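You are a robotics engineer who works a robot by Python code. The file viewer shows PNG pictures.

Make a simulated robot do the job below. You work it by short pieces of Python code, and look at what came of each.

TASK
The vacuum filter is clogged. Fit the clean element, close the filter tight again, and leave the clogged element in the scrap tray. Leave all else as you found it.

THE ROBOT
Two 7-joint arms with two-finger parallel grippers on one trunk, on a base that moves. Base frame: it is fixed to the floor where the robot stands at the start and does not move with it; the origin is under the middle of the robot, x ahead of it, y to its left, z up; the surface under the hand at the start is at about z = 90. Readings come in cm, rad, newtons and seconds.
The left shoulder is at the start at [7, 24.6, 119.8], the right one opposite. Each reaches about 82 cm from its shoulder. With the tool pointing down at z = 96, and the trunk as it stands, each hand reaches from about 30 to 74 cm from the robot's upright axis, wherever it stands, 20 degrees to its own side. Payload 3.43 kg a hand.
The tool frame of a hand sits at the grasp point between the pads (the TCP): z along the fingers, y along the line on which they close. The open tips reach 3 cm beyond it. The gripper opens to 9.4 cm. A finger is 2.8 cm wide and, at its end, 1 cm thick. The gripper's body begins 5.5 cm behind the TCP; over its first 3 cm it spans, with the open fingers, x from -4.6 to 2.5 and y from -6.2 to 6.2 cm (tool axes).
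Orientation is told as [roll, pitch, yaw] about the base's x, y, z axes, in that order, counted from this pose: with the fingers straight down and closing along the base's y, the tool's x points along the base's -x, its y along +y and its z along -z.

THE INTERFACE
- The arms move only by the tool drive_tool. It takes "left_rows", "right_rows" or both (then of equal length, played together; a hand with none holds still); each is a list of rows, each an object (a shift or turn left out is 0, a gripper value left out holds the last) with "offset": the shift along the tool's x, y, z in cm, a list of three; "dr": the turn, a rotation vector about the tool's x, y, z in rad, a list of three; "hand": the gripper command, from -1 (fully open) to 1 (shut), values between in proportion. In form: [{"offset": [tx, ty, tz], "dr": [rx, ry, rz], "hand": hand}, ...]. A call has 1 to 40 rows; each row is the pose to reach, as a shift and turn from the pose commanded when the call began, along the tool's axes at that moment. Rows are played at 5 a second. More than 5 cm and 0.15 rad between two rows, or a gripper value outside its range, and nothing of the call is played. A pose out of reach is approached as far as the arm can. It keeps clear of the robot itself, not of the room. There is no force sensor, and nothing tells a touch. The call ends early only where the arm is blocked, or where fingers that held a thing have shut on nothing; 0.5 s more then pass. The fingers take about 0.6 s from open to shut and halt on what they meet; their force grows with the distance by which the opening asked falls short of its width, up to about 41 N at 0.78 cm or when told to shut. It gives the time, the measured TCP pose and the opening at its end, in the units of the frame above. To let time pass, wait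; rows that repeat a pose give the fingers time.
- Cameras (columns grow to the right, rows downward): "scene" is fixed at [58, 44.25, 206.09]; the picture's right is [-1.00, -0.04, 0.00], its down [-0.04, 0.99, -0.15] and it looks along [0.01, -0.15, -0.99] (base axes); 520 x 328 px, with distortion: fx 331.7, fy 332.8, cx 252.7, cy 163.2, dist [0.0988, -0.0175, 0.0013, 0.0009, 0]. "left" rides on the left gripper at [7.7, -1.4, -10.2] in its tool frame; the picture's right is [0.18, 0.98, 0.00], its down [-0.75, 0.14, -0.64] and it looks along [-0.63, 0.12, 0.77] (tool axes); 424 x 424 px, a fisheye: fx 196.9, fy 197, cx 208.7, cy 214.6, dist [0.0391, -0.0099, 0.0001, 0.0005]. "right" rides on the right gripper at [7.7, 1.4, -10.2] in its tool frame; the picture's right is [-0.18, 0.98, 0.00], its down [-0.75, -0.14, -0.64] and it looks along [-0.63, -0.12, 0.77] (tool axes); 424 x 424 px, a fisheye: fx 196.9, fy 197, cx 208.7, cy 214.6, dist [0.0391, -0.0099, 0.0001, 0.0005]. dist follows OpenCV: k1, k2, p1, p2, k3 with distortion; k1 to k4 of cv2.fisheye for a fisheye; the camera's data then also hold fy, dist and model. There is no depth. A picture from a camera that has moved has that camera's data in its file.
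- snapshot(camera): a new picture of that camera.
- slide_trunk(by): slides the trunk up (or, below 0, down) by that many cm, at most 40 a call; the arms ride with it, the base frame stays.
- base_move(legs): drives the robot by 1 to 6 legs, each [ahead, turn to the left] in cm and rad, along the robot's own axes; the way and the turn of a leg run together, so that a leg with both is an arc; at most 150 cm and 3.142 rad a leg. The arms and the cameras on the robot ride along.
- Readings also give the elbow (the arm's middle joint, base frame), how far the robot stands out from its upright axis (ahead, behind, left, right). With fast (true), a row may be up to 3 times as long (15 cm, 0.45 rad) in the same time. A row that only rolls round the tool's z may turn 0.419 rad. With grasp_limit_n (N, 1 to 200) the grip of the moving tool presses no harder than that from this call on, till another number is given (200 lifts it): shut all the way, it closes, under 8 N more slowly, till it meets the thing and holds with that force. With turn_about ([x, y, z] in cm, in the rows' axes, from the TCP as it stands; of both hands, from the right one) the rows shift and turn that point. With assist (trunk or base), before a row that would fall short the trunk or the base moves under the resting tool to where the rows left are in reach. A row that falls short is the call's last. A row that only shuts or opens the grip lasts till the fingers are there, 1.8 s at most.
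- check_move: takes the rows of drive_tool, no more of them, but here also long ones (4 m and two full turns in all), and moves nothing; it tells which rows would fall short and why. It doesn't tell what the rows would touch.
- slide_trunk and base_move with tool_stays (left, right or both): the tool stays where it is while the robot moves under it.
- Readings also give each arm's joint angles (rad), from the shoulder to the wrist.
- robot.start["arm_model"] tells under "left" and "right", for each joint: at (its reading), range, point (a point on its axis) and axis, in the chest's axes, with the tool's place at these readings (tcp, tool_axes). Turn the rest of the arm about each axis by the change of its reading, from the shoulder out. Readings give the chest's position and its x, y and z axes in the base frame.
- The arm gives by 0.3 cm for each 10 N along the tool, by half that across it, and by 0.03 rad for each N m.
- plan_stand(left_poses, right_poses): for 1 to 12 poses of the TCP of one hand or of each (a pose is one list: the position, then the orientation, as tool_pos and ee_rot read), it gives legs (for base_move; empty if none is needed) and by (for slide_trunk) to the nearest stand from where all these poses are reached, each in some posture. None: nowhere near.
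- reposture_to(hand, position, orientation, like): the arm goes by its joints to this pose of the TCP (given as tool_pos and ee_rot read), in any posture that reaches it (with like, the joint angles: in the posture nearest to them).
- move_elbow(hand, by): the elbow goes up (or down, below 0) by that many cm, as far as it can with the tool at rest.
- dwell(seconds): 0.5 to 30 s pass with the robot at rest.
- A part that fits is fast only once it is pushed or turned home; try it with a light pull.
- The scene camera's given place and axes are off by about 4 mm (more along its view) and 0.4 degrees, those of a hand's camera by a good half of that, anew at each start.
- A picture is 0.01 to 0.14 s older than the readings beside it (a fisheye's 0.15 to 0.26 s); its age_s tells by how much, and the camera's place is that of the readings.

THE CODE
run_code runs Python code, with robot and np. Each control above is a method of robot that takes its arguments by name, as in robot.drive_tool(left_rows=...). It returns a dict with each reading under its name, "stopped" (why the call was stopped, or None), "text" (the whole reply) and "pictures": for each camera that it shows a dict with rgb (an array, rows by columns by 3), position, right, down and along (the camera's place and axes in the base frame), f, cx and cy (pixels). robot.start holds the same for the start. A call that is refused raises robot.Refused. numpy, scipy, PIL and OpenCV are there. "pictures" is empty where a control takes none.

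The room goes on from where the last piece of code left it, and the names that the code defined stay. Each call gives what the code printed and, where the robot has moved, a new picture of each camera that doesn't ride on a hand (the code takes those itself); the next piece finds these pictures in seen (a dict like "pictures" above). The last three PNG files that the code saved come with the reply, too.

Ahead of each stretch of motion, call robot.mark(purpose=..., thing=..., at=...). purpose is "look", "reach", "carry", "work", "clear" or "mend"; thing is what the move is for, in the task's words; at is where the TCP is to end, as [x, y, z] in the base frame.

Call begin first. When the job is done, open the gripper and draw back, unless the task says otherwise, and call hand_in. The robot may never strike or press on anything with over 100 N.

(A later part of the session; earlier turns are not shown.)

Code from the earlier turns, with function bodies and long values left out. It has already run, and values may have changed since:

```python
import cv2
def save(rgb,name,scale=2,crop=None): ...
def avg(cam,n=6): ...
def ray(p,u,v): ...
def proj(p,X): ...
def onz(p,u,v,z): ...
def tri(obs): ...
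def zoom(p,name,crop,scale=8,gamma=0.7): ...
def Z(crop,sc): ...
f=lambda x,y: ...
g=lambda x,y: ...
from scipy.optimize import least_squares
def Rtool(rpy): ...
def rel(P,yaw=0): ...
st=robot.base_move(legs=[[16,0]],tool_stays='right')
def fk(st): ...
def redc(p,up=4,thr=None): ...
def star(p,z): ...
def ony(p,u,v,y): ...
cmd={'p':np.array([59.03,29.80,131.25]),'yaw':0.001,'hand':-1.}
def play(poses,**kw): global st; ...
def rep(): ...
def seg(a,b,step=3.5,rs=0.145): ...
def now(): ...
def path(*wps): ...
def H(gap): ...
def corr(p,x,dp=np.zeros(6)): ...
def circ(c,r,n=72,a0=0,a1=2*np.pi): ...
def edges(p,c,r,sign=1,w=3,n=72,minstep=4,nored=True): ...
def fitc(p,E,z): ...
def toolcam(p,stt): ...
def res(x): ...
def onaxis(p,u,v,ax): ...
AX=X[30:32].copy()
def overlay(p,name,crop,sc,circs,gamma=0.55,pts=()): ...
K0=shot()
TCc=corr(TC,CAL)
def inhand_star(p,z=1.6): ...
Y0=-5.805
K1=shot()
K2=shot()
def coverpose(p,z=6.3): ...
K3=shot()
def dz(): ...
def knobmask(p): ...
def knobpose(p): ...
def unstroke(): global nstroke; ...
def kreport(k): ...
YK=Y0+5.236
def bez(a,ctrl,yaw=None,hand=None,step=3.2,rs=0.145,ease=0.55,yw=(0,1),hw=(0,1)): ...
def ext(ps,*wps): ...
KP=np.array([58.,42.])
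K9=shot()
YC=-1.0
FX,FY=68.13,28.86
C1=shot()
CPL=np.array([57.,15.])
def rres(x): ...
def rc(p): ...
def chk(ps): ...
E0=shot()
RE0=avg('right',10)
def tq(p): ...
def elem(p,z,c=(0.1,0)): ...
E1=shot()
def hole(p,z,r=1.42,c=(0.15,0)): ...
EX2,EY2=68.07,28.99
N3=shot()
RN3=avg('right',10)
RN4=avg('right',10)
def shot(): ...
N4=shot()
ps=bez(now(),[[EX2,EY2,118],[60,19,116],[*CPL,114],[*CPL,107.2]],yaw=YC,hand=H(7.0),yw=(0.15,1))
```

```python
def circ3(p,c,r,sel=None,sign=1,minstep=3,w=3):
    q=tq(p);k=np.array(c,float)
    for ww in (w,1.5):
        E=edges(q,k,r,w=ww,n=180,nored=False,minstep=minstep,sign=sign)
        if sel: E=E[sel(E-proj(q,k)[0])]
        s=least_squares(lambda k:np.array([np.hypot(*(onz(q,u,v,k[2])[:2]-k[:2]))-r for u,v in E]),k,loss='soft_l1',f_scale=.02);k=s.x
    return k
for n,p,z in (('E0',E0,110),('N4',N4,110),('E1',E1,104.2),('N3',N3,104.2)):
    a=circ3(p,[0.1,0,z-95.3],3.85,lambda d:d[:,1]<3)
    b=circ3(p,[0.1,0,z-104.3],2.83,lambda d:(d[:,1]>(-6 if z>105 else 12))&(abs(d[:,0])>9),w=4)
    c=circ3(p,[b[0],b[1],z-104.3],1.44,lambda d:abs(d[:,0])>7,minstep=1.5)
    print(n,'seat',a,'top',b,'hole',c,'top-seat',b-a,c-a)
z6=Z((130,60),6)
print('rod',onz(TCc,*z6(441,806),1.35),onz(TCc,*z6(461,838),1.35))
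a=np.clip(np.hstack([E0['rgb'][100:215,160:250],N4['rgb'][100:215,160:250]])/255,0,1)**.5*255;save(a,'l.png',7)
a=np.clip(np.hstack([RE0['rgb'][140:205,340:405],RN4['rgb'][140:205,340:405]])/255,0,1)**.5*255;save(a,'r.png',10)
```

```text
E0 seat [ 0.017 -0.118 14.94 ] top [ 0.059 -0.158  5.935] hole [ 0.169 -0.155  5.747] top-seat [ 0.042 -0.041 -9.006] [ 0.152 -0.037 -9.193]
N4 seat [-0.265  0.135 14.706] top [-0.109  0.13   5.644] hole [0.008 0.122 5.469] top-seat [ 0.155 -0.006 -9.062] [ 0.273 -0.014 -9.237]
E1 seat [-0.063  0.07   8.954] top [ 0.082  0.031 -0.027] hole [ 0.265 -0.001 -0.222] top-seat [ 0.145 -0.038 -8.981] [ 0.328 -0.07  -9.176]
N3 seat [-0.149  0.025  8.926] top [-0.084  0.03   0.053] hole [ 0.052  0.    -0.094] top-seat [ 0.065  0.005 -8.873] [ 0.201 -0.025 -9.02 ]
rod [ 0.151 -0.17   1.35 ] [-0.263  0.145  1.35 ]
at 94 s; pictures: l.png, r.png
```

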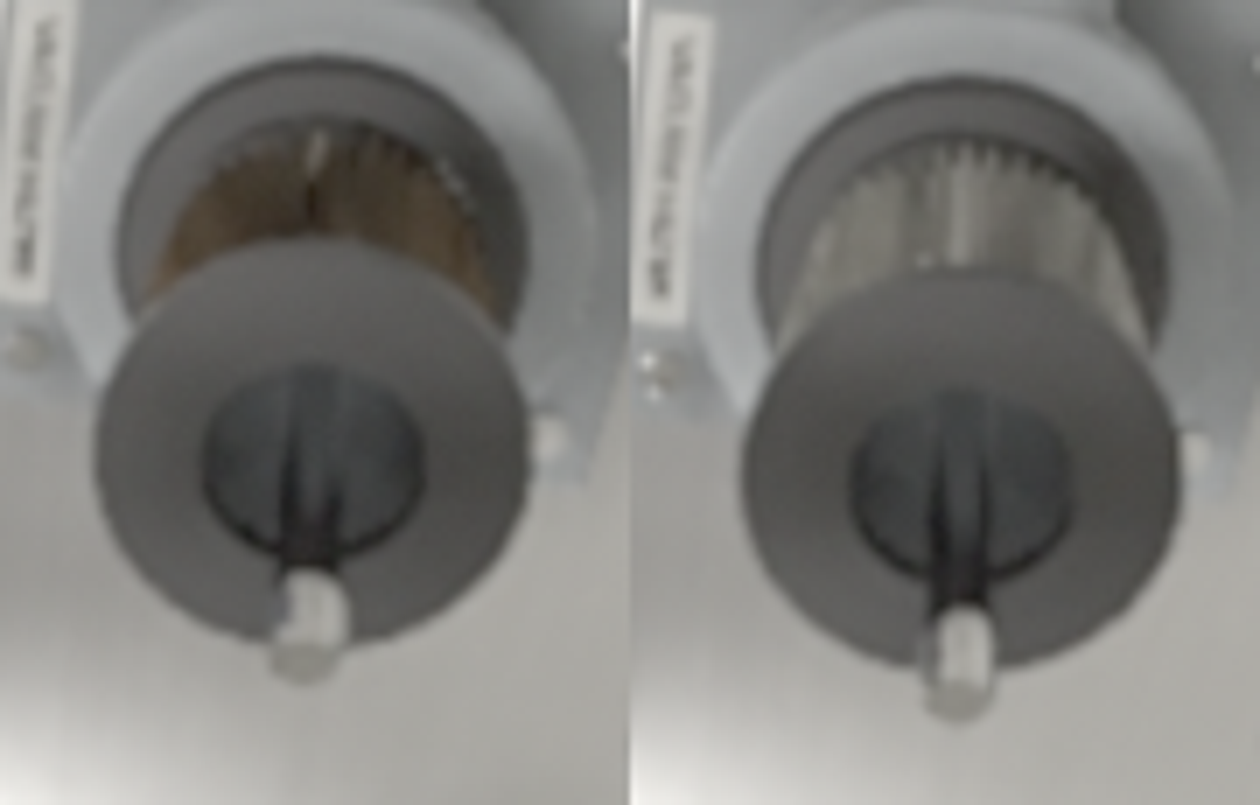

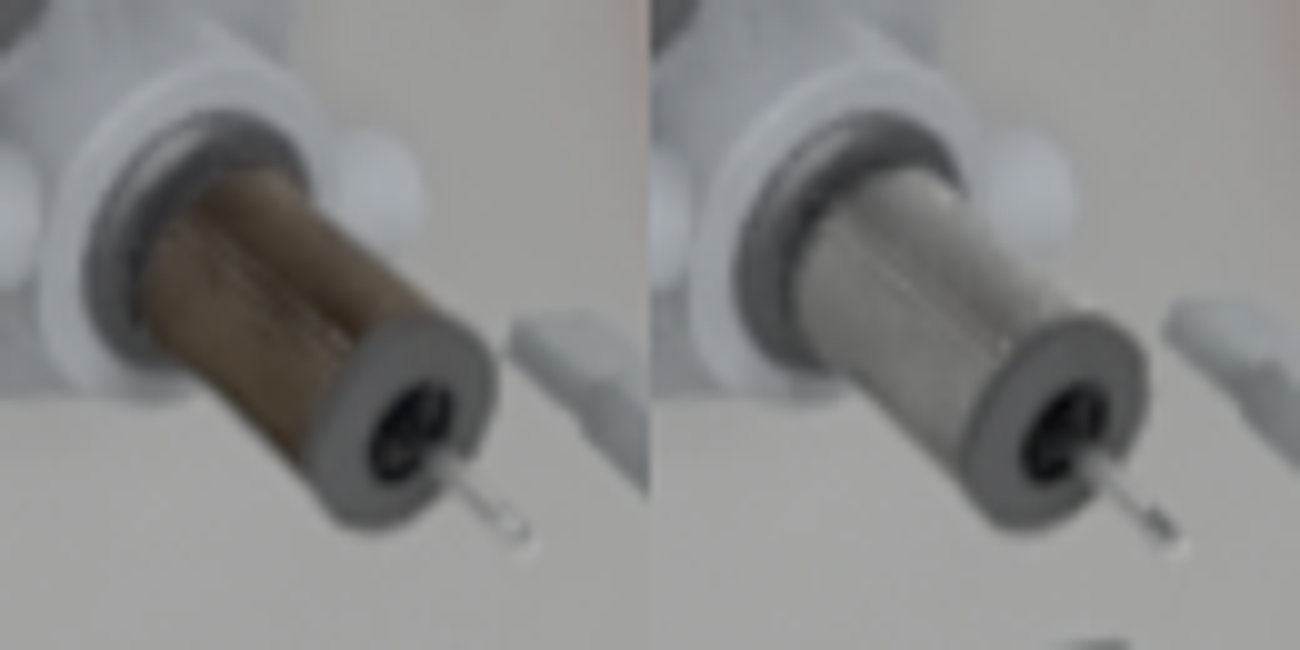

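```python
robot.mark(purpose='reach',thing='filter cover (clear bowl), by its neck',at=[*CPL,103.65])
ps=ext(ps,dict(p=[*CPL,103.65],step=1.2,hand=H(6.4)))
play(ps)
C6=shot();print(coverpose(C6,3.6));zoom(C6,'l.png',(110,60,310,270),4,0.6)
```

```text
t 96.5 cmd [ 57.    15.   103.65] -1.0 | d [ 0.02 -0.02 -0.01] fk d [-0.059 -0.039 -0.068] rot [0.0, 0.003] dyaw -0.003 gap 6.3 q7 2.834
[0.06  0.062 3.721]
at 97 s; pictures: scene, l.png
```

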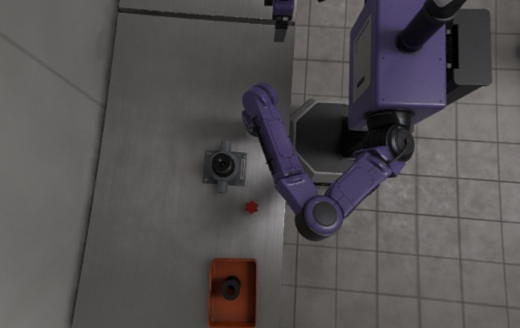

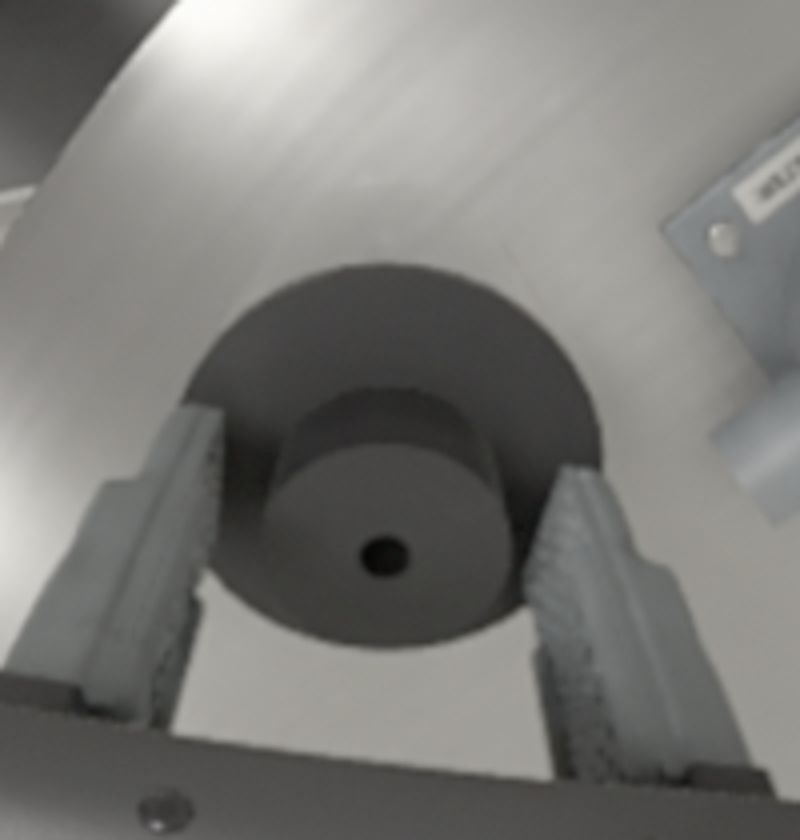

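```python
play(path(dict(hand=1)))
ps=path(dict(p=[*CPL,104.8],step=1.2))
ps=ps+bez(ps[-1],[[*CPL,122],[59,17.5,128],[FX,FY,128],[FX,FY,124.3]],ease=0.45)
print(np.array([p[0] for p in ps]))
if chk(ps):
    robot.mark(purpose='carry',thing='filter cover, back onto the filter',at=[FX,FY,108.4])
    play(ps)
C7=shot();print(coverpose(C7,3.6));zoom(C7,'l.png',(110,60,310,270),4,0.6)
RC7=avg('right',10);zoom(RC7,'r.png',(314,125,424,265),7)
```

```text
t 97.4 cmd [ 57.    15.   103.65] -1.0 | d [ 0.02 -0.01  0.01] fk d [-0.085 -0.002 -0.063] rot [0.0, 0.002] dyaw -0.003 gap 4.25 q7 2.834
[[ 57.     15.    104.8  ]
 [ 57.009  15.011 106.593]
 [ 57.051  15.063 108.807]
 [ 57.178  15.222 111.726]
 [ 57.519  15.648 115.383]
 [ 58.324  16.651 119.466]
 [ 59.899  18.613 123.179]
 [ 62.124  21.384 125.532]
 [ 64.364  24.173 126.421]
 [ 66.191  26.448 126.36 ]
 [ 67.506  28.084 125.689]
 [ 68.13   28.86  124.3  ]]
every row is in reach
t 100.4 cmd [ 68.13  28.86 124.3 ] -1.0 | d [ 0.04  0.   -0.07] fk d [-0.081 -0.032 -0.054] rot [0.0, 0.002] dyaw -0.003 gap 4.25 q7 1.894
[ 0.068 -0.     3.631]
at 100 s; pictures: scene, l.png, r.png
```

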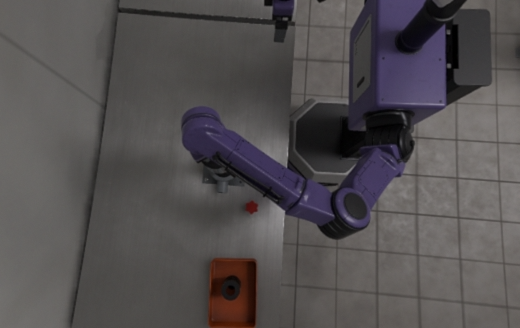

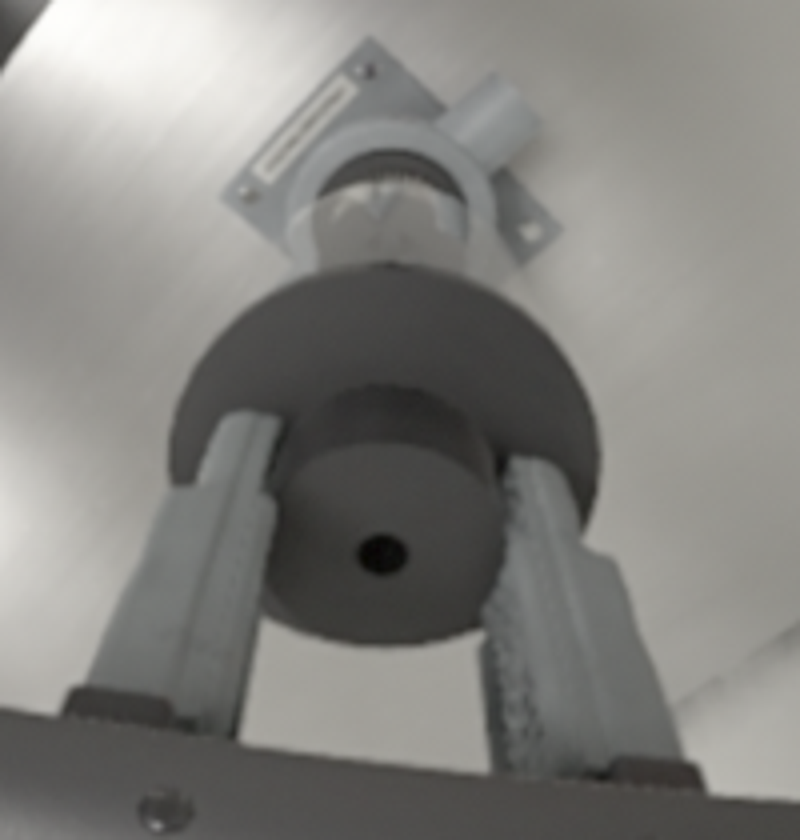

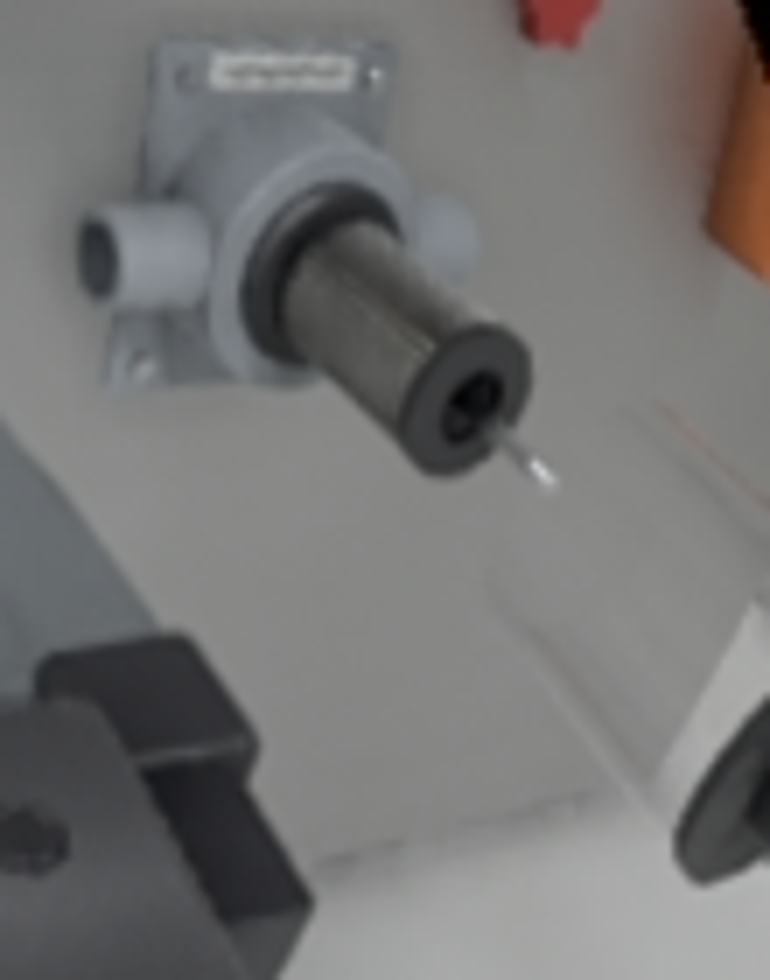

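```python
FX2,FY2=68.15,28.89
play(path(dict(p=[FX2,FY2,122.3],step=2),dict(p=[FX2,FY2,114.5],step=2.6),dict(p=[FX2,FY2,113.2],step=1.3),dict(p=[FX2,FY2,111.7],step=0.5)))
C8=shot();print(coverpose(C8,3.6))
if dz()<0.2:
    play(path(dict(p=[FX2,FY2,109.5],step=0.75),dict(p=[FX2,FY2,108.3],step=0.4)))
C9=shot();print(coverpose(C9,3.6))
a=np.clip(np.hstack([C1['rgb'][55:240,135:285],C9['rgb'][55:240,135:285]])/255,0,1)**.6*255;save(a,'l.png',5)
RC9=avg('right',10);zoom(RC9,'r.png',(314,115,424,235),8)
```

```text
t 102.7 cmd [ 68.15  28.89 111.7 ] -1.0 | d [ 0.13 -0.02 -0.06] fk d [-0.027 -0.029 -0.118] rot [0.0, 0.003] dyaw -0.003 gap 4.25 q7 2.155
[0.066 0.005 3.632]
t 104.3 cmd [ 68.15  28.89 108.3 ] -1.0 | d [0.09 0.01 0.33] fk d [0.052 0.064 0.34 ] rot [0.0, 0.002] dyaw -0.003 gap 4.25 q7 2.203
[0.079 0.001 3.632]
at 104 s; pictures: scene, l.png, r.png
```

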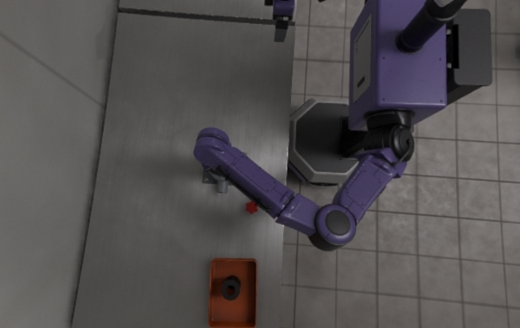

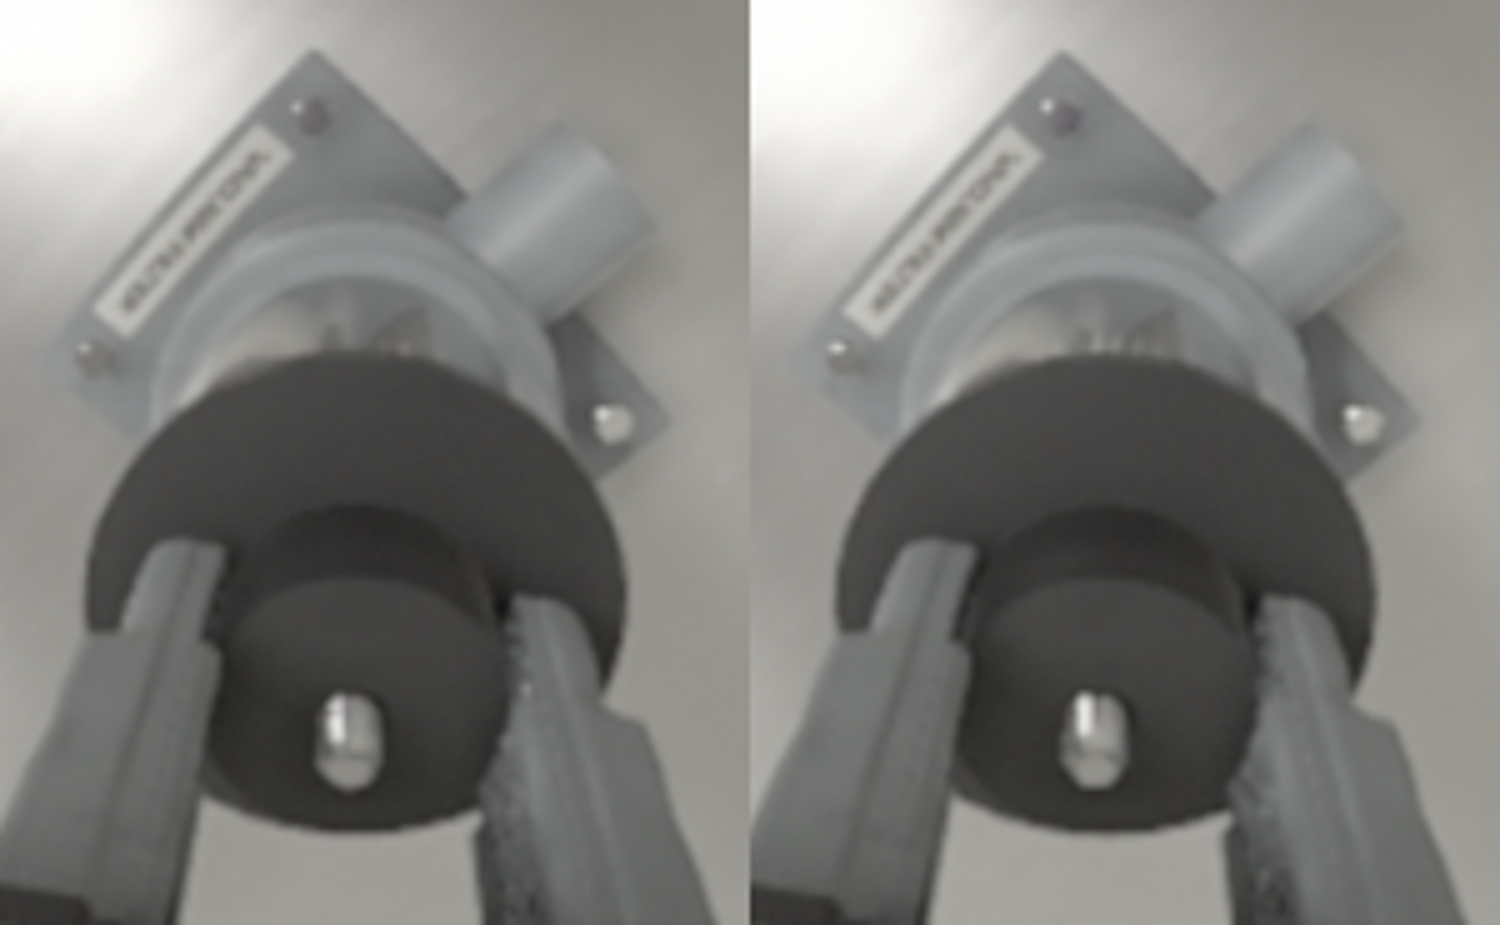

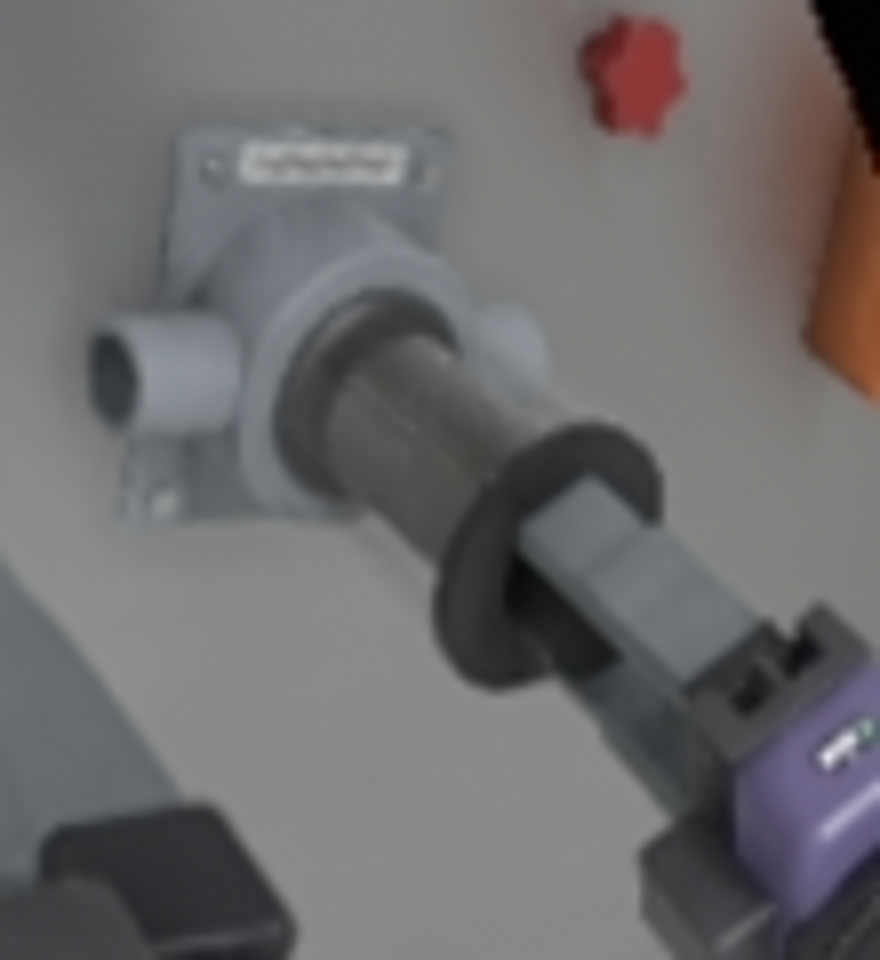

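```python
robot.mark(purpose='clear',thing='filter cover',at=[FX2,FY2,112])
play(path(dict(p=[FX2,FY2,108.6],hand=H(5.6)),dict(hand=H(7.0))))
ps=path(dict(p=[FX2,FY2,111.6],step=1.5))
ps=ps+bez(ps[-1],[[FX2,FY2,119],[*KP,118],[*KP,108],[*KP,96]],yaw=YK,ease=0.4,yw=(0.1,0.9))
ps=ext(ps,dict(p=[*KP,93.62],step=1.2,hand=H(6.4)))
print(np.array([p[0] for p in ps]))
if chk(ps):
    robot.mark(purpose='reach',thing='red knob on the bench',at=[*KP,93.6])
    play(ps)
K10=shot();print(knobpose(K9),knobpose(K10))
a=np.clip(np.hstack([K9['rgb'][120:260,135:285],K10['rgb'][120:260,135:285]])/255,0,1)**.6*255;save(a,'l.png',4)
```

```text
t 105.1 cmd [ 68.15  28.89 108.6 ] -1.0 | d [ 0.1  -0.12 -0.09] fk d [ 0.02   0.016 -0.052] rot [0.0, 0.002] dyaw -0.003 gap 7.04 q7 2.206
[[ 68.15   28.89  110.1  ]
 [ 68.15   28.89  111.6  ]
 [ 67.879  29.24  113.424]
 [ 66.922  30.476 115.023]
 [ 65.256  32.628 115.894]
 [ 63.105  35.406 115.564]
 [ 60.928  38.218 113.658]
 [ 59.317  40.299 110.348]
 [ 58.47   41.392 106.538]
 [ 58.133  41.829 103.033]
 [ 58.027  41.965 100.158]
 [ 58.003  41.997  97.896]
 [ 58.     42.     96.   ]
 [ 58.     42.     94.81 ]
 [ 58.     42.     93.62 ]]
every row is in reach
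t 108.8 cmd [58.   42.   93.62] -0.569 | d [0.09 0.08 0.01] fk d [ 0.03   0.044 -0.032] rot [0.002, -0.003] dyaw -0.001 gap 6.44 q7 2.543
[  0.088   0.015   2.314 158.75  220.583] [  0.049   0.064   2.309 159.417 221.083]
at 109 s; pictures: scene, l.png
```

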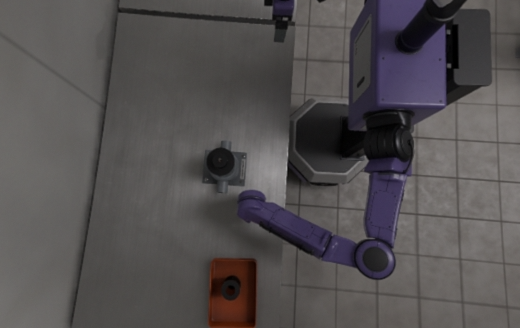

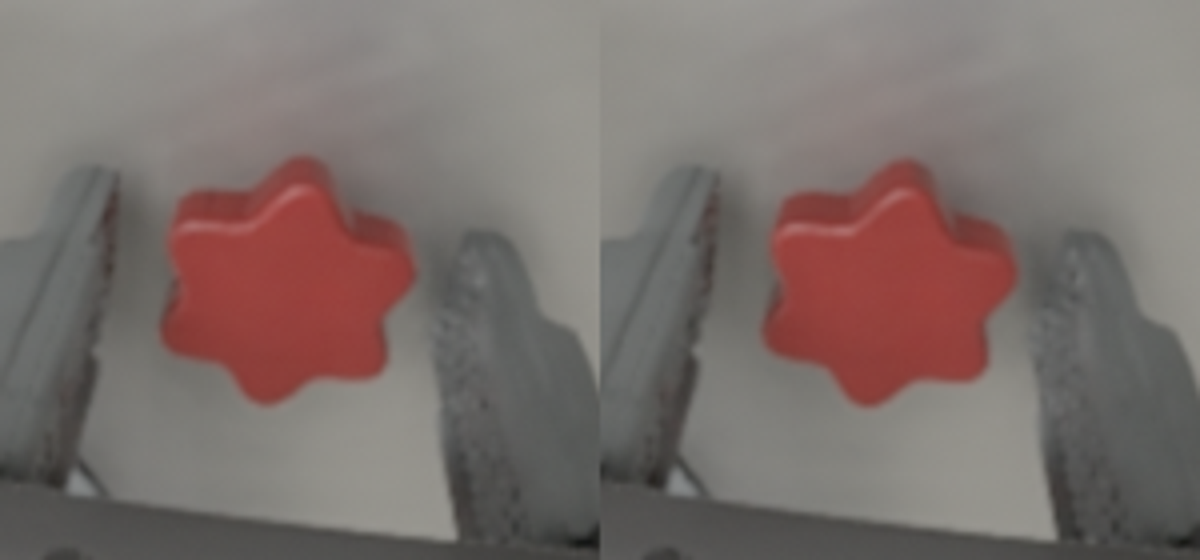

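```python
play(path(dict(hand=1)))
KX,KY=68.2,28.86
ps=path(dict(p=[*KP,95],step=1.4))
ps=ps+bez(ps[-1],[[*KP,108],[*KP,119],[KX,KY,120],[KX,KY,114]],ease=0.45)
ps=ext(ps,dict(p=[KX,KY,113.1]))
print(np.array([p[0] for p in ps]))
if chk(ps):
    robot.mark(purpose='carry',thing='red knob, onto the rod',at=[KX,KY,111.5])
    play(ps)
K11=shot();print(knobpose(K11),coverpose(K11,8.0));zoom(K11,'l.png',(110,60,310,270),4,0.6)
```

```text
t 109.8 cmd [58.   42.   93.62] -0.569 | d [0.13 0.12 0.05] fk d [0.094 0.063 0.033] rot [0.0, -0.003] dyaw -0.001 gap 4.13 q7 2.539
[[ 58.     42.     95.   ]
 [ 58.002  41.998  96.812]
 [ 58.019  41.975  99.051]
 [ 58.102  41.868 102.005]
 [ 58.382  41.509 105.713]
 [ 59.113  40.566 109.873]
 [ 60.582  38.674 113.724]
 [ 62.704  35.94  116.288]
 [ 64.91   33.098 117.223]
 [ 66.699  30.793 116.88 ]
 [ 67.835  29.33  115.673]
 [ 68.2    28.86  114.   ]
 [ 68.2    28.86  113.1  ]]
every row is in reach
t 113.0 cmd [ 68.2   28.86 113.1 ] -0.569 | d [ 0.04 -0.04  0.03] fk d [0.033 0.028 0.011] rot [0.0, -0.003] dyaw -0.001 gap 4.13 q7 2.564
[  0.121   0.079   2.347 157.917 221.25 ] [ 0.041 -0.011  8.277]
at 113 s; pictures: scene, l.png
```

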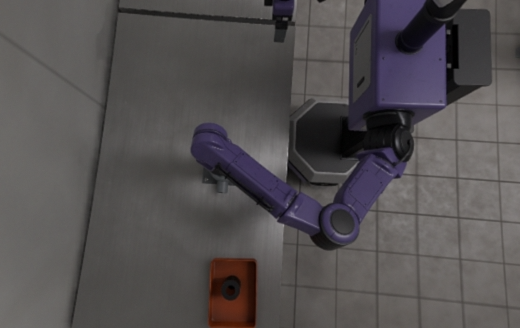

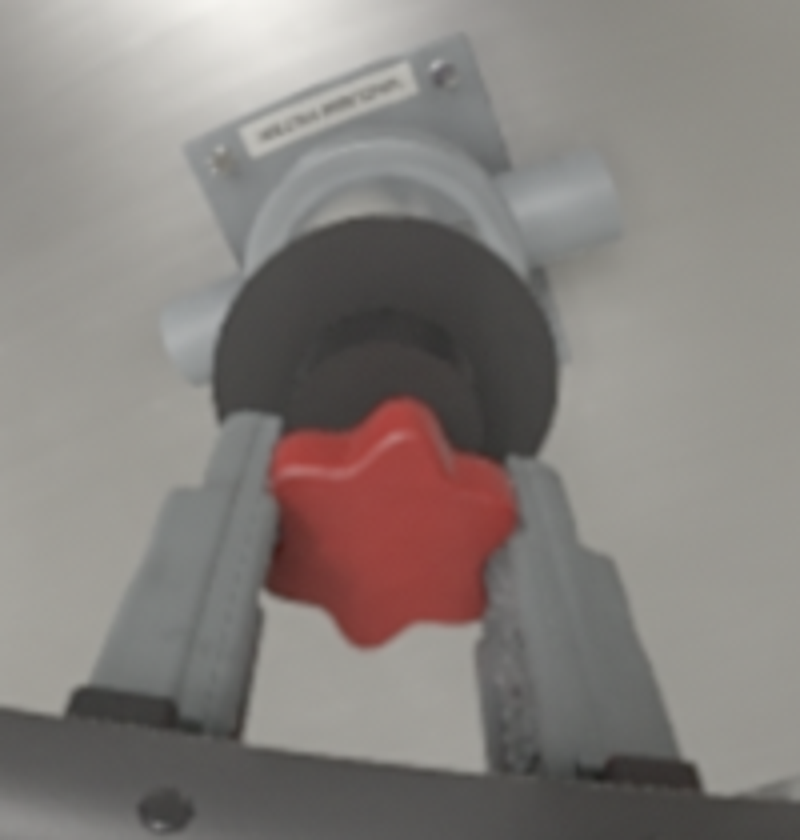

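```python
KX,KY=68.24,28.82
play(path(dict(p=[KX,KY,112.5],step=0.6),dict(p=[KX,KY,111.4],step=0.4)))
K12=shot();kreport(K12);zoom(K12,'l.png',(110,60,310,270),4,0.6)
```

```text
t 114.3 cmd [ 68.24  28.82 111.4 ] -0.569 | d [ 0.15 -0.17  0.3 ] fk d [ 0.049 -0.09   0.148] rot [0.002, -0.003] dyaw -0.001 gap 4.13 q7 2.59
dz 0.22 knob [  0.138   0.079   2.356 157.583 221.25 ] cover [0.18  0.105 6.629] rise 0.392 free would be 6.338000000000008
at 114 s; pictures: scene, l.png
```

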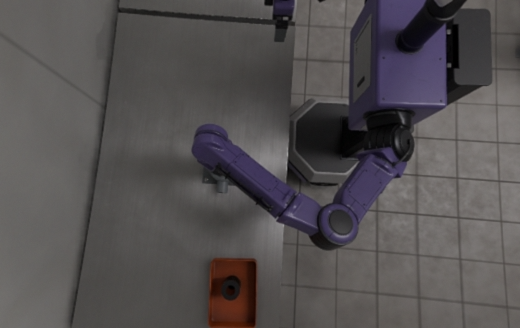

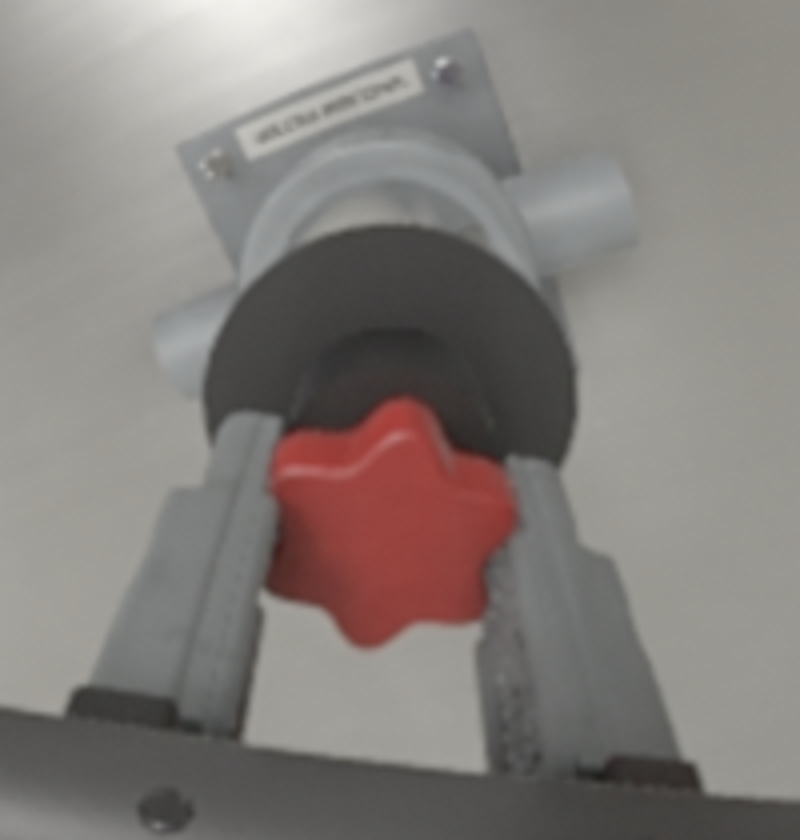

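```python
KX,KY=68.22,28.88
robot.mark(purpose='work',thing='red knob of the vacuum filter (screw tight)',at=[KX,KY,111.3])
play(path(dict(p=[KX,KY,111.3],yaw=Y0,rs=0.3)))
K13=shot();kreport(K13)
play(path(dict(p=[KX,KY,111.95],step=0.35)))
K14=shot();kreport(K14);zoom(K14,'l.png',(110,60,310,270),4,0.6)
```

```text
t 118.6 cmd [ 68.22  28.88 111.3 ] -5.805 | d [0.01 0.02 0.2 ] fk d [ 0.072 -0.01   0.155] rot [0.0, -0.002] dyaw 0.001 gap 4.13 q7 -2.621
dz 0.18 knob [  0.118   0.082   2.371 157.917 221.583] cover [0.117 0.035 6.5  ] rise 0.219 free would be 6.2379999999999995
t 119.2 cmd [ 68.22  28.88 111.95] -5.805 | d [ 0.02  0.02 -0.45] fk d [ 0.096 -0.057 -0.406] rot [0.002, -0.002] dyaw -0.0 gap 4.13 q7 -2.625
dz -0.43 knob [  0.12    0.083   2.375 157.75  221.583] cover [0.11  0.032 6.506] rise 0.214 free would be 6.888000000000005
at 119 s; pictures: scene, l.png
```

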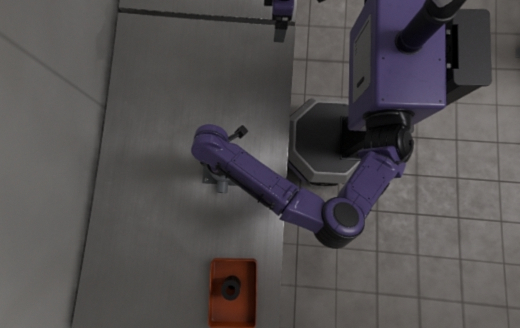

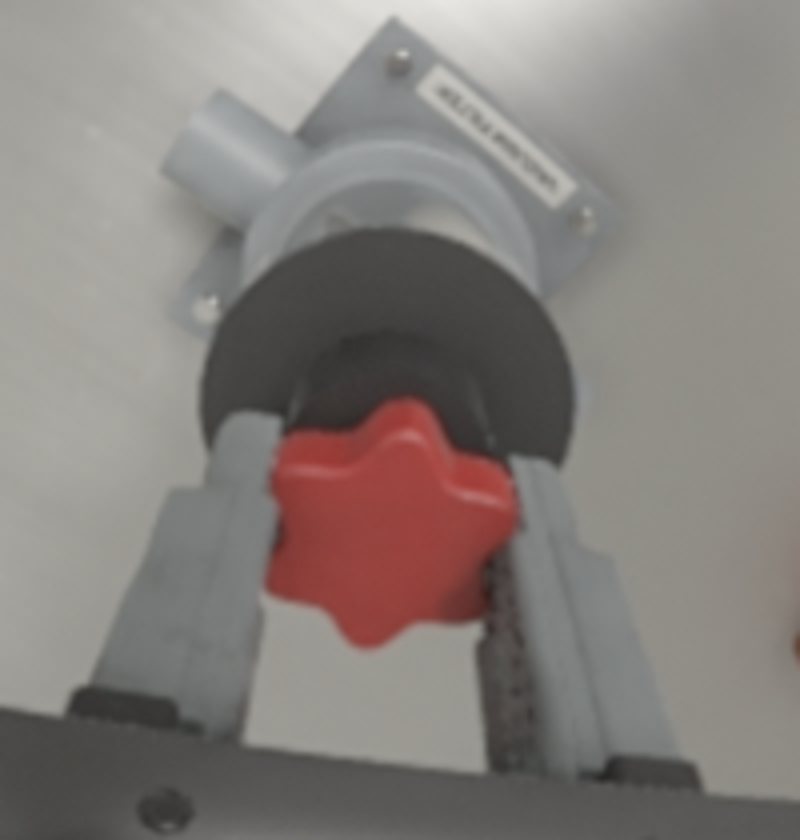

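```python
def regrip(z): return [dict(p=[KX,KY,z],hand=H(6.2)),dict(),dict(yaw=YK,rs=0.41),dict(hand=1)]
def lag(): return (st['left_ee_rot'][2]-cmd['yaw']+np.pi)%(2*np.pi)-np.pi
for z in (111.52,111.43):
    robot.mark(purpose='work',thing='red knob of the vacuum filter (screw tight)',at=[KX,KY,z-0.15])
    play(path(*regrip(z),dict(p=[KX,KY,z-0.15],yaw=Y0,rs=0.35)))
    K15=shot();kreport(K15)
    if lag()>0.01: break
zoom(K15,'l.png',(110,60,310,270),4,0.6)
```

```text
t 126.8 cmd [ 68.22  28.88 111.37] -5.805 | d [ 0.   -0.1   0.12] fk d [-0.07  -0.056  0.109] rot [0.0, 0.0] dyaw 0.003 gap 4.14 q7 -2.62
dz 0.11 knob [  0.017   0.088   2.379 159.083 222.583] cover [-0.001  0.032  6.419] rise 0.115 free would be 6.307999999999993
t 134.6 cmd [ 68.22  28.88 111.28] -5.805 | d [ 0.01 -0.13 -0.06] fk d [-0.057 -0.01  -0.079] rot [0.001, 0.003] dyaw -0.003 gap 4.14 q7 -2.625
dz -0.07 knob [ -0.027   0.105   2.398 159.417 223.417] cover [0.016 0.032 6.251] rise 0.04 free would be 6.2180000000000035
at 135 s; pictures: scene, l.png
```

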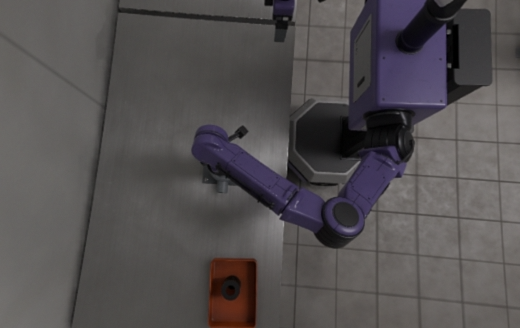

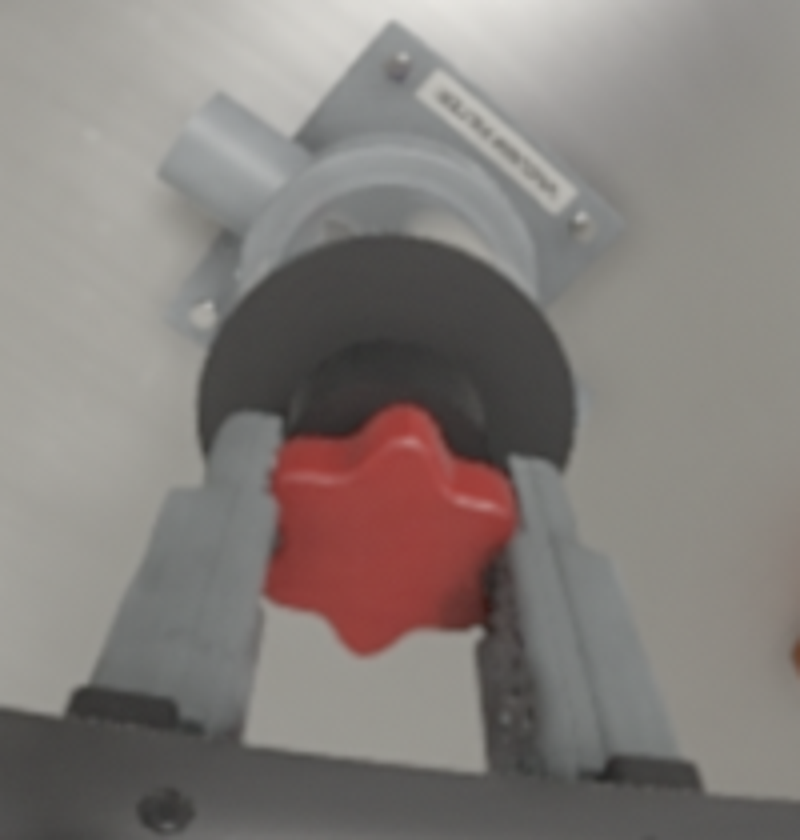

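```python
def kang(p):
    c=knobmask(p);P=np.array([onz(TCc,u,v,1.6)[:2] for u,v in c]);M=cv2.moments(P.astype(np.float32));d=P-np.array([M['m10'],M['m01']])/M['m00']
    th=np.arctan2(d[:,1],d[:,0]);rr=np.hypot(*d.T)
    A=np.stack([np.ones_like(th),np.cos(6*th),np.sin(6*th),np.cos(2*th),np.sin(2*th)],1);k=np.linalg.lstsq(A,rr,rcond=None)[0]
    return round(float(np.arctan2(k[2],k[1])/6),3)
print([kang(k) for k in (K0,K1,K2,K3,K12,K13,K15)])
robot.mark(purpose='work',thing='red knob of the vacuum filter (screw tight)',at=[KX,KY,111.15])
play(path(*regrip(111.3),dict(p=[KX,KY,111.17],yaw=YK-3.5,rs=0.35)),grasp_limit_n=28)
K16=shot();kreport(K16);print(kang(K16))
while lag()<0.008 and st['left_finger_gap']<4.28 and cmd['yaw']>Y0+0.05:
    play(path(dict(yaw=max(Y0,cmd['yaw']-0.35),rs=0.18)))
    K16=shot();print(kang(K16))
kreport(K16);zoom(K16,'l.png',(110,60,310,270),4,0.6)
```

```text
[-0.018, -0.004, -0.011, -0.007, 0.001, -0.002, -0.002]
t 141.7 cmd [ 68.22  28.88 111.17] -4.069 | d [ 0.03 -0.01  0.1 ] fk d [-0.175 -0.016  0.003] rot [0.003, -0.002] dyaw 0.006 gap 4.18 q7 -0.887
dz 0.05 knob [  0.019   0.051   2.374 158.75  222.75 ] cover [ 0.152 -0.085  6.202] rise 0.138 free would be 6.108000000000004
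-0.008
t 142.6 cmd [ 68.22  28.88 111.17] -4.419 | d [0.06 0.   0.1 ] fk d [-0.169 -0.01   0.007] rot [0.004, 0.0] dyaw 0.009 gap 4.18 q7 -1.232
0.008
dz 0.05 knob [  0.045   0.076   2.389 158.417 222.75 ] cover [ 0.122 -0.076  6.202] rise 0.06 free would be 6.108000000000004
at 143 s; pictures: scene, l.png
```

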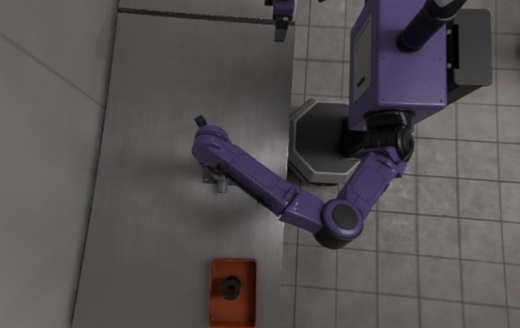

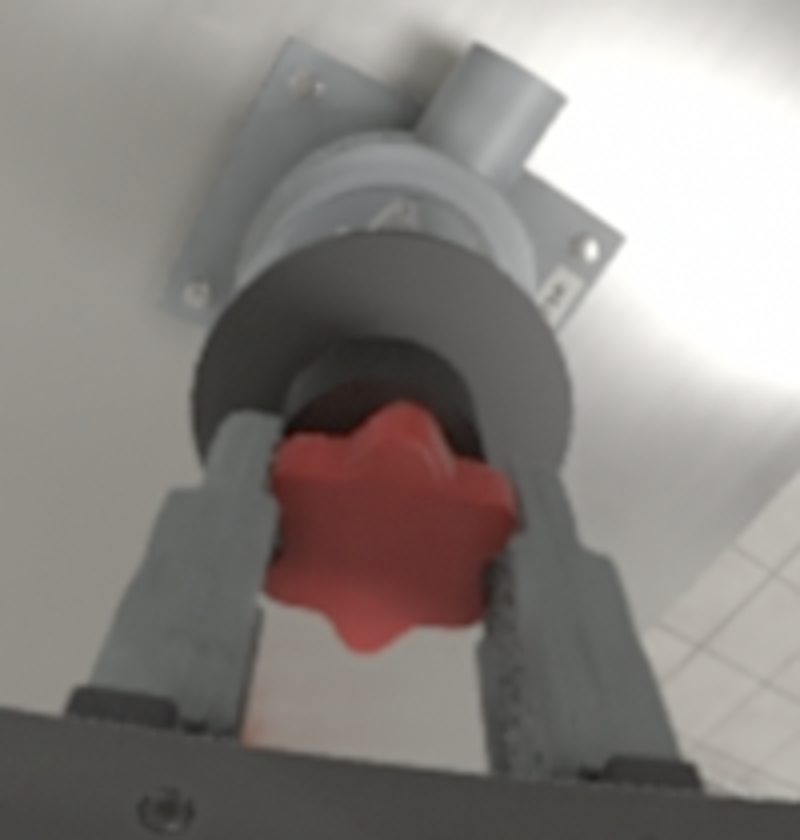

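```python
while lag()<0.022 and st['left_finger_gap']<4.28 and abs(kang(K16))<0.06 and cmd['yaw']>Y0+0.05:
    play(path(dict(yaw=max(Y0,cmd['yaw']-0.2),rs=0.2)),grasp_limit_n=200)
    K16=shot();print(kang(K16))
kreport(K16);zoom(K16,'l.png',(110,60,310,270),4,0.6)
```

```text
t 143.6 cmd [ 68.22  28.88 111.17] -4.619 | d [0.08 0.   0.09] fk d [-0.141  0.012  0.05 ] rot [0.003, 0.001] dyaw 0.007 gap 4.14 q7 -1.436
0.012
t 144.4 cmd [ 68.22  28.88 111.17] -4.819 | d [-0.12 -0.01  0.07] fk d [-0.118  0.014  0.088] rot [0.002, -0.001] dyaw 0.007 gap 4.14 q7 -1.632
0.009
t 145.2 cmd [ 68.22  28.88 111.17] -5.019 | d [-0.11 -0.02  0.06] fk d [-0.079  0.027  0.034] rot [0.003, 0.0] dyaw 0.006 gap 4.14 q7 -1.833
0.019
t 146.0 cmd [ 68.22  28.88 111.17] -5.219 | d [-0.09 -0.02  0.06] fk d [-0.087 -0.014  0.058] rot [0.003, 0.001] dyaw 0.003 gap 4.14 q7 -2.033
0.014
t 146.8 cmd [ 68.22  28.88 111.17] -5.419 | d [-0.08 -0.03  0.06] fk d [-0.061 -0.007  0.03 ] rot [0.004, 0.0] dyaw 0.008 gap 4.14 q7 -2.229
0.005
t 147.6 cmd [ 68.22  28.88 111.17] -5.619 | d [-0.07 -0.05  0.05] fk d [-0.034 -0.083  0.062] rot [0.004, 0.001] dyaw 0.003 gap 4.14 q7 -2.431
0.001
t 148.4 cmd [ 68.22  28.88 111.17] -5.805 | d [-0.05 -0.13  0.09] fk d [-0.03  -0.019  0.008] rot [0.004, 0.001] dyaw 0.002 gap 4.14 q7 -2.618
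-0.002
dz 0.05 knob [  0.027   0.09    2.388 158.917 222.583] cover [0.045 0.021 6.14 ] rise -0.108 free would be 6.108000000000004
at 148 s; pictures: scene, l.png
```

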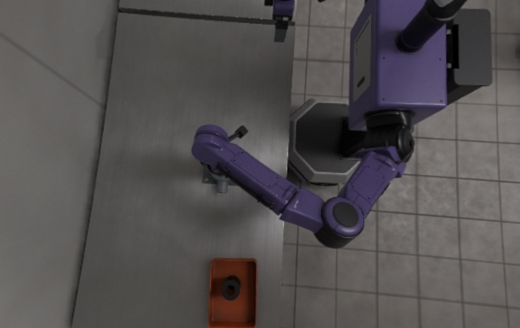

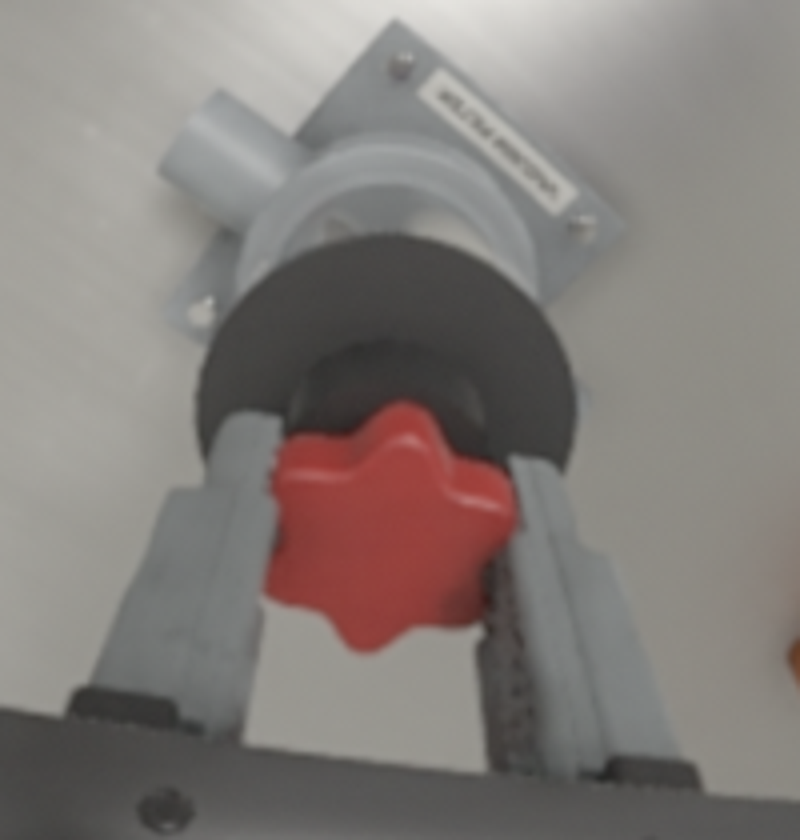

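```python
robot.mark(purpose='work',thing='red knob of the vacuum filter (screw tight)',at=[KX,KY,111.15])
play(path(*regrip(111.2),dict(p=[KX,KY,111.15],yaw=YK-0.3,rs=0.3)))
K17=shot();print(kang(K17))
while lag()<0.016 and st['left_finger_gap']<4.24 and abs(kang(K17))<0.05 and cmd['yaw']>Y0+0.05:
    play(path(dict(yaw=max(Y0,cmd['yaw']-0.4),rs=0.2)))
    K17=shot();print(kang(K17))
kreport(K17);zoom(K17,'l.png',(110,60,310,270),4,0.6)
```

```text
t 153.5 cmd [ 68.22  28.88 111.15] -0.869 | d [-0.12 -0.07  0.08] fk d [-0.072 -0.163  0.024] rot [-0.002, 0.0] dyaw 0.003 gap 4.14 q7 2.304
0.011
t 154.5 cmd [ 68.22  28.88 111.15] -1.269 | d [-0.15 -0.08  0.07] fk d [-0.098 -0.169  0.013] rot [-0.003, 0.002] dyaw 0.004 gap 4.14 q7 1.911
0.025
t 155.5 cmd [ 68.22  28.88 111.15] -1.669 | d [-0.17 -0.08  0.06] fk d [-0.109 -0.153  0.043] rot [-0.002, 0.0] dyaw 0.005 gap 4.14 q7 1.515
0.062
dz 0.05 knob [  0.065   0.127   2.401 159.917 222.917] cover [0.205 0.07  6.075] rise 0.001 free would be 6.088000000000008
at 156 s; pictures: scene, l.png
```

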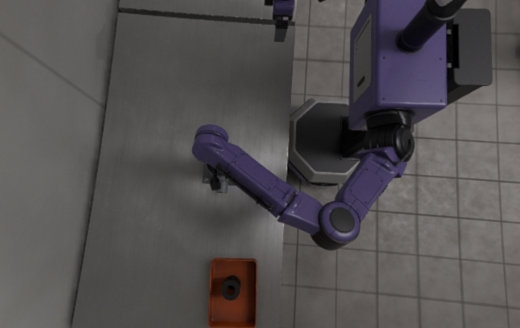

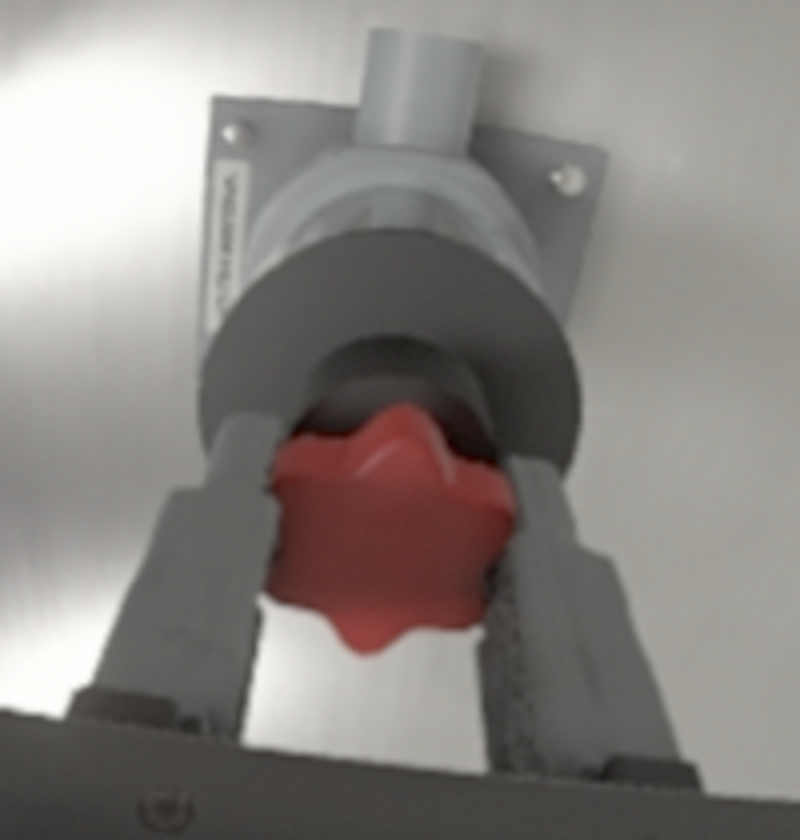

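```python
def kang2(p):
    c=knobmask(p);a=c[c[:,1]>c[:,1].max()-2.5].mean(0);b=c[c[:,1]<c[:,1].min()+2.5].mean(0)
    d=onz(TCc,*b,2.2)-onz(TCc,*a,1.1);return round(float(np.arctan2(d[1],d[0])),3)
print([kang2(k) for k in (K0,K1,K2,K3,K12,K13,K15,K16,K17)])
k0=kang2(K15)
while lag()<0.016 and st['left_finger_gap']<4.24 and abs(kang2(K17)-k0)<0.05 and cmd['yaw']>Y0+0.05:
    play(path(dict(yaw=max(Y0,cmd['yaw']-0.4),rs=0.2)))
    K17=shot();print(kang2(K17))
kreport(K17);zoom(K17,'l.png',(110,60,310,270),4,0.6)
```

```text
[-0.059, -0.069, -0.068, -0.06, -0.054, -0.043, -0.046, -0.043, -0.002]
t 156.5 cmd [ 68.22  28.88 111.15] -2.069 | d [-0.1  -0.14  0.  ] fk d [-0.107 -0.11   0.027] rot [-0.003, 0.001] dyaw 0.006 gap 4.14 q7 1.117
-0.064
t 157.5 cmd [ 68.22  28.88 111.15] -2.469 | d [-0.12 -0.12 -0.01] fk d [-0.118 -0.133  0.035] rot [-0.002, 0.001] dyaw 0.006 gap 4.14 q7 0.721
-0.041
t 158.5 cmd [ 68.22  28.88 111.15] -2.869 | d [-0.13 -0.1  -0.01] fk d [-0.179 -0.138 -0.008] rot [-0.001, 0.0] dyaw 0.006 gap 4.14 q7 0.321
-0.43
dz -0.01 knob [  0.937   0.408   1.883 153.75  216.75 ] cover [ 0.199 -0.035  6.021] rise -1.283 free would be 6.088000000000008
at 159 s; pictures: scene, l.png
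```

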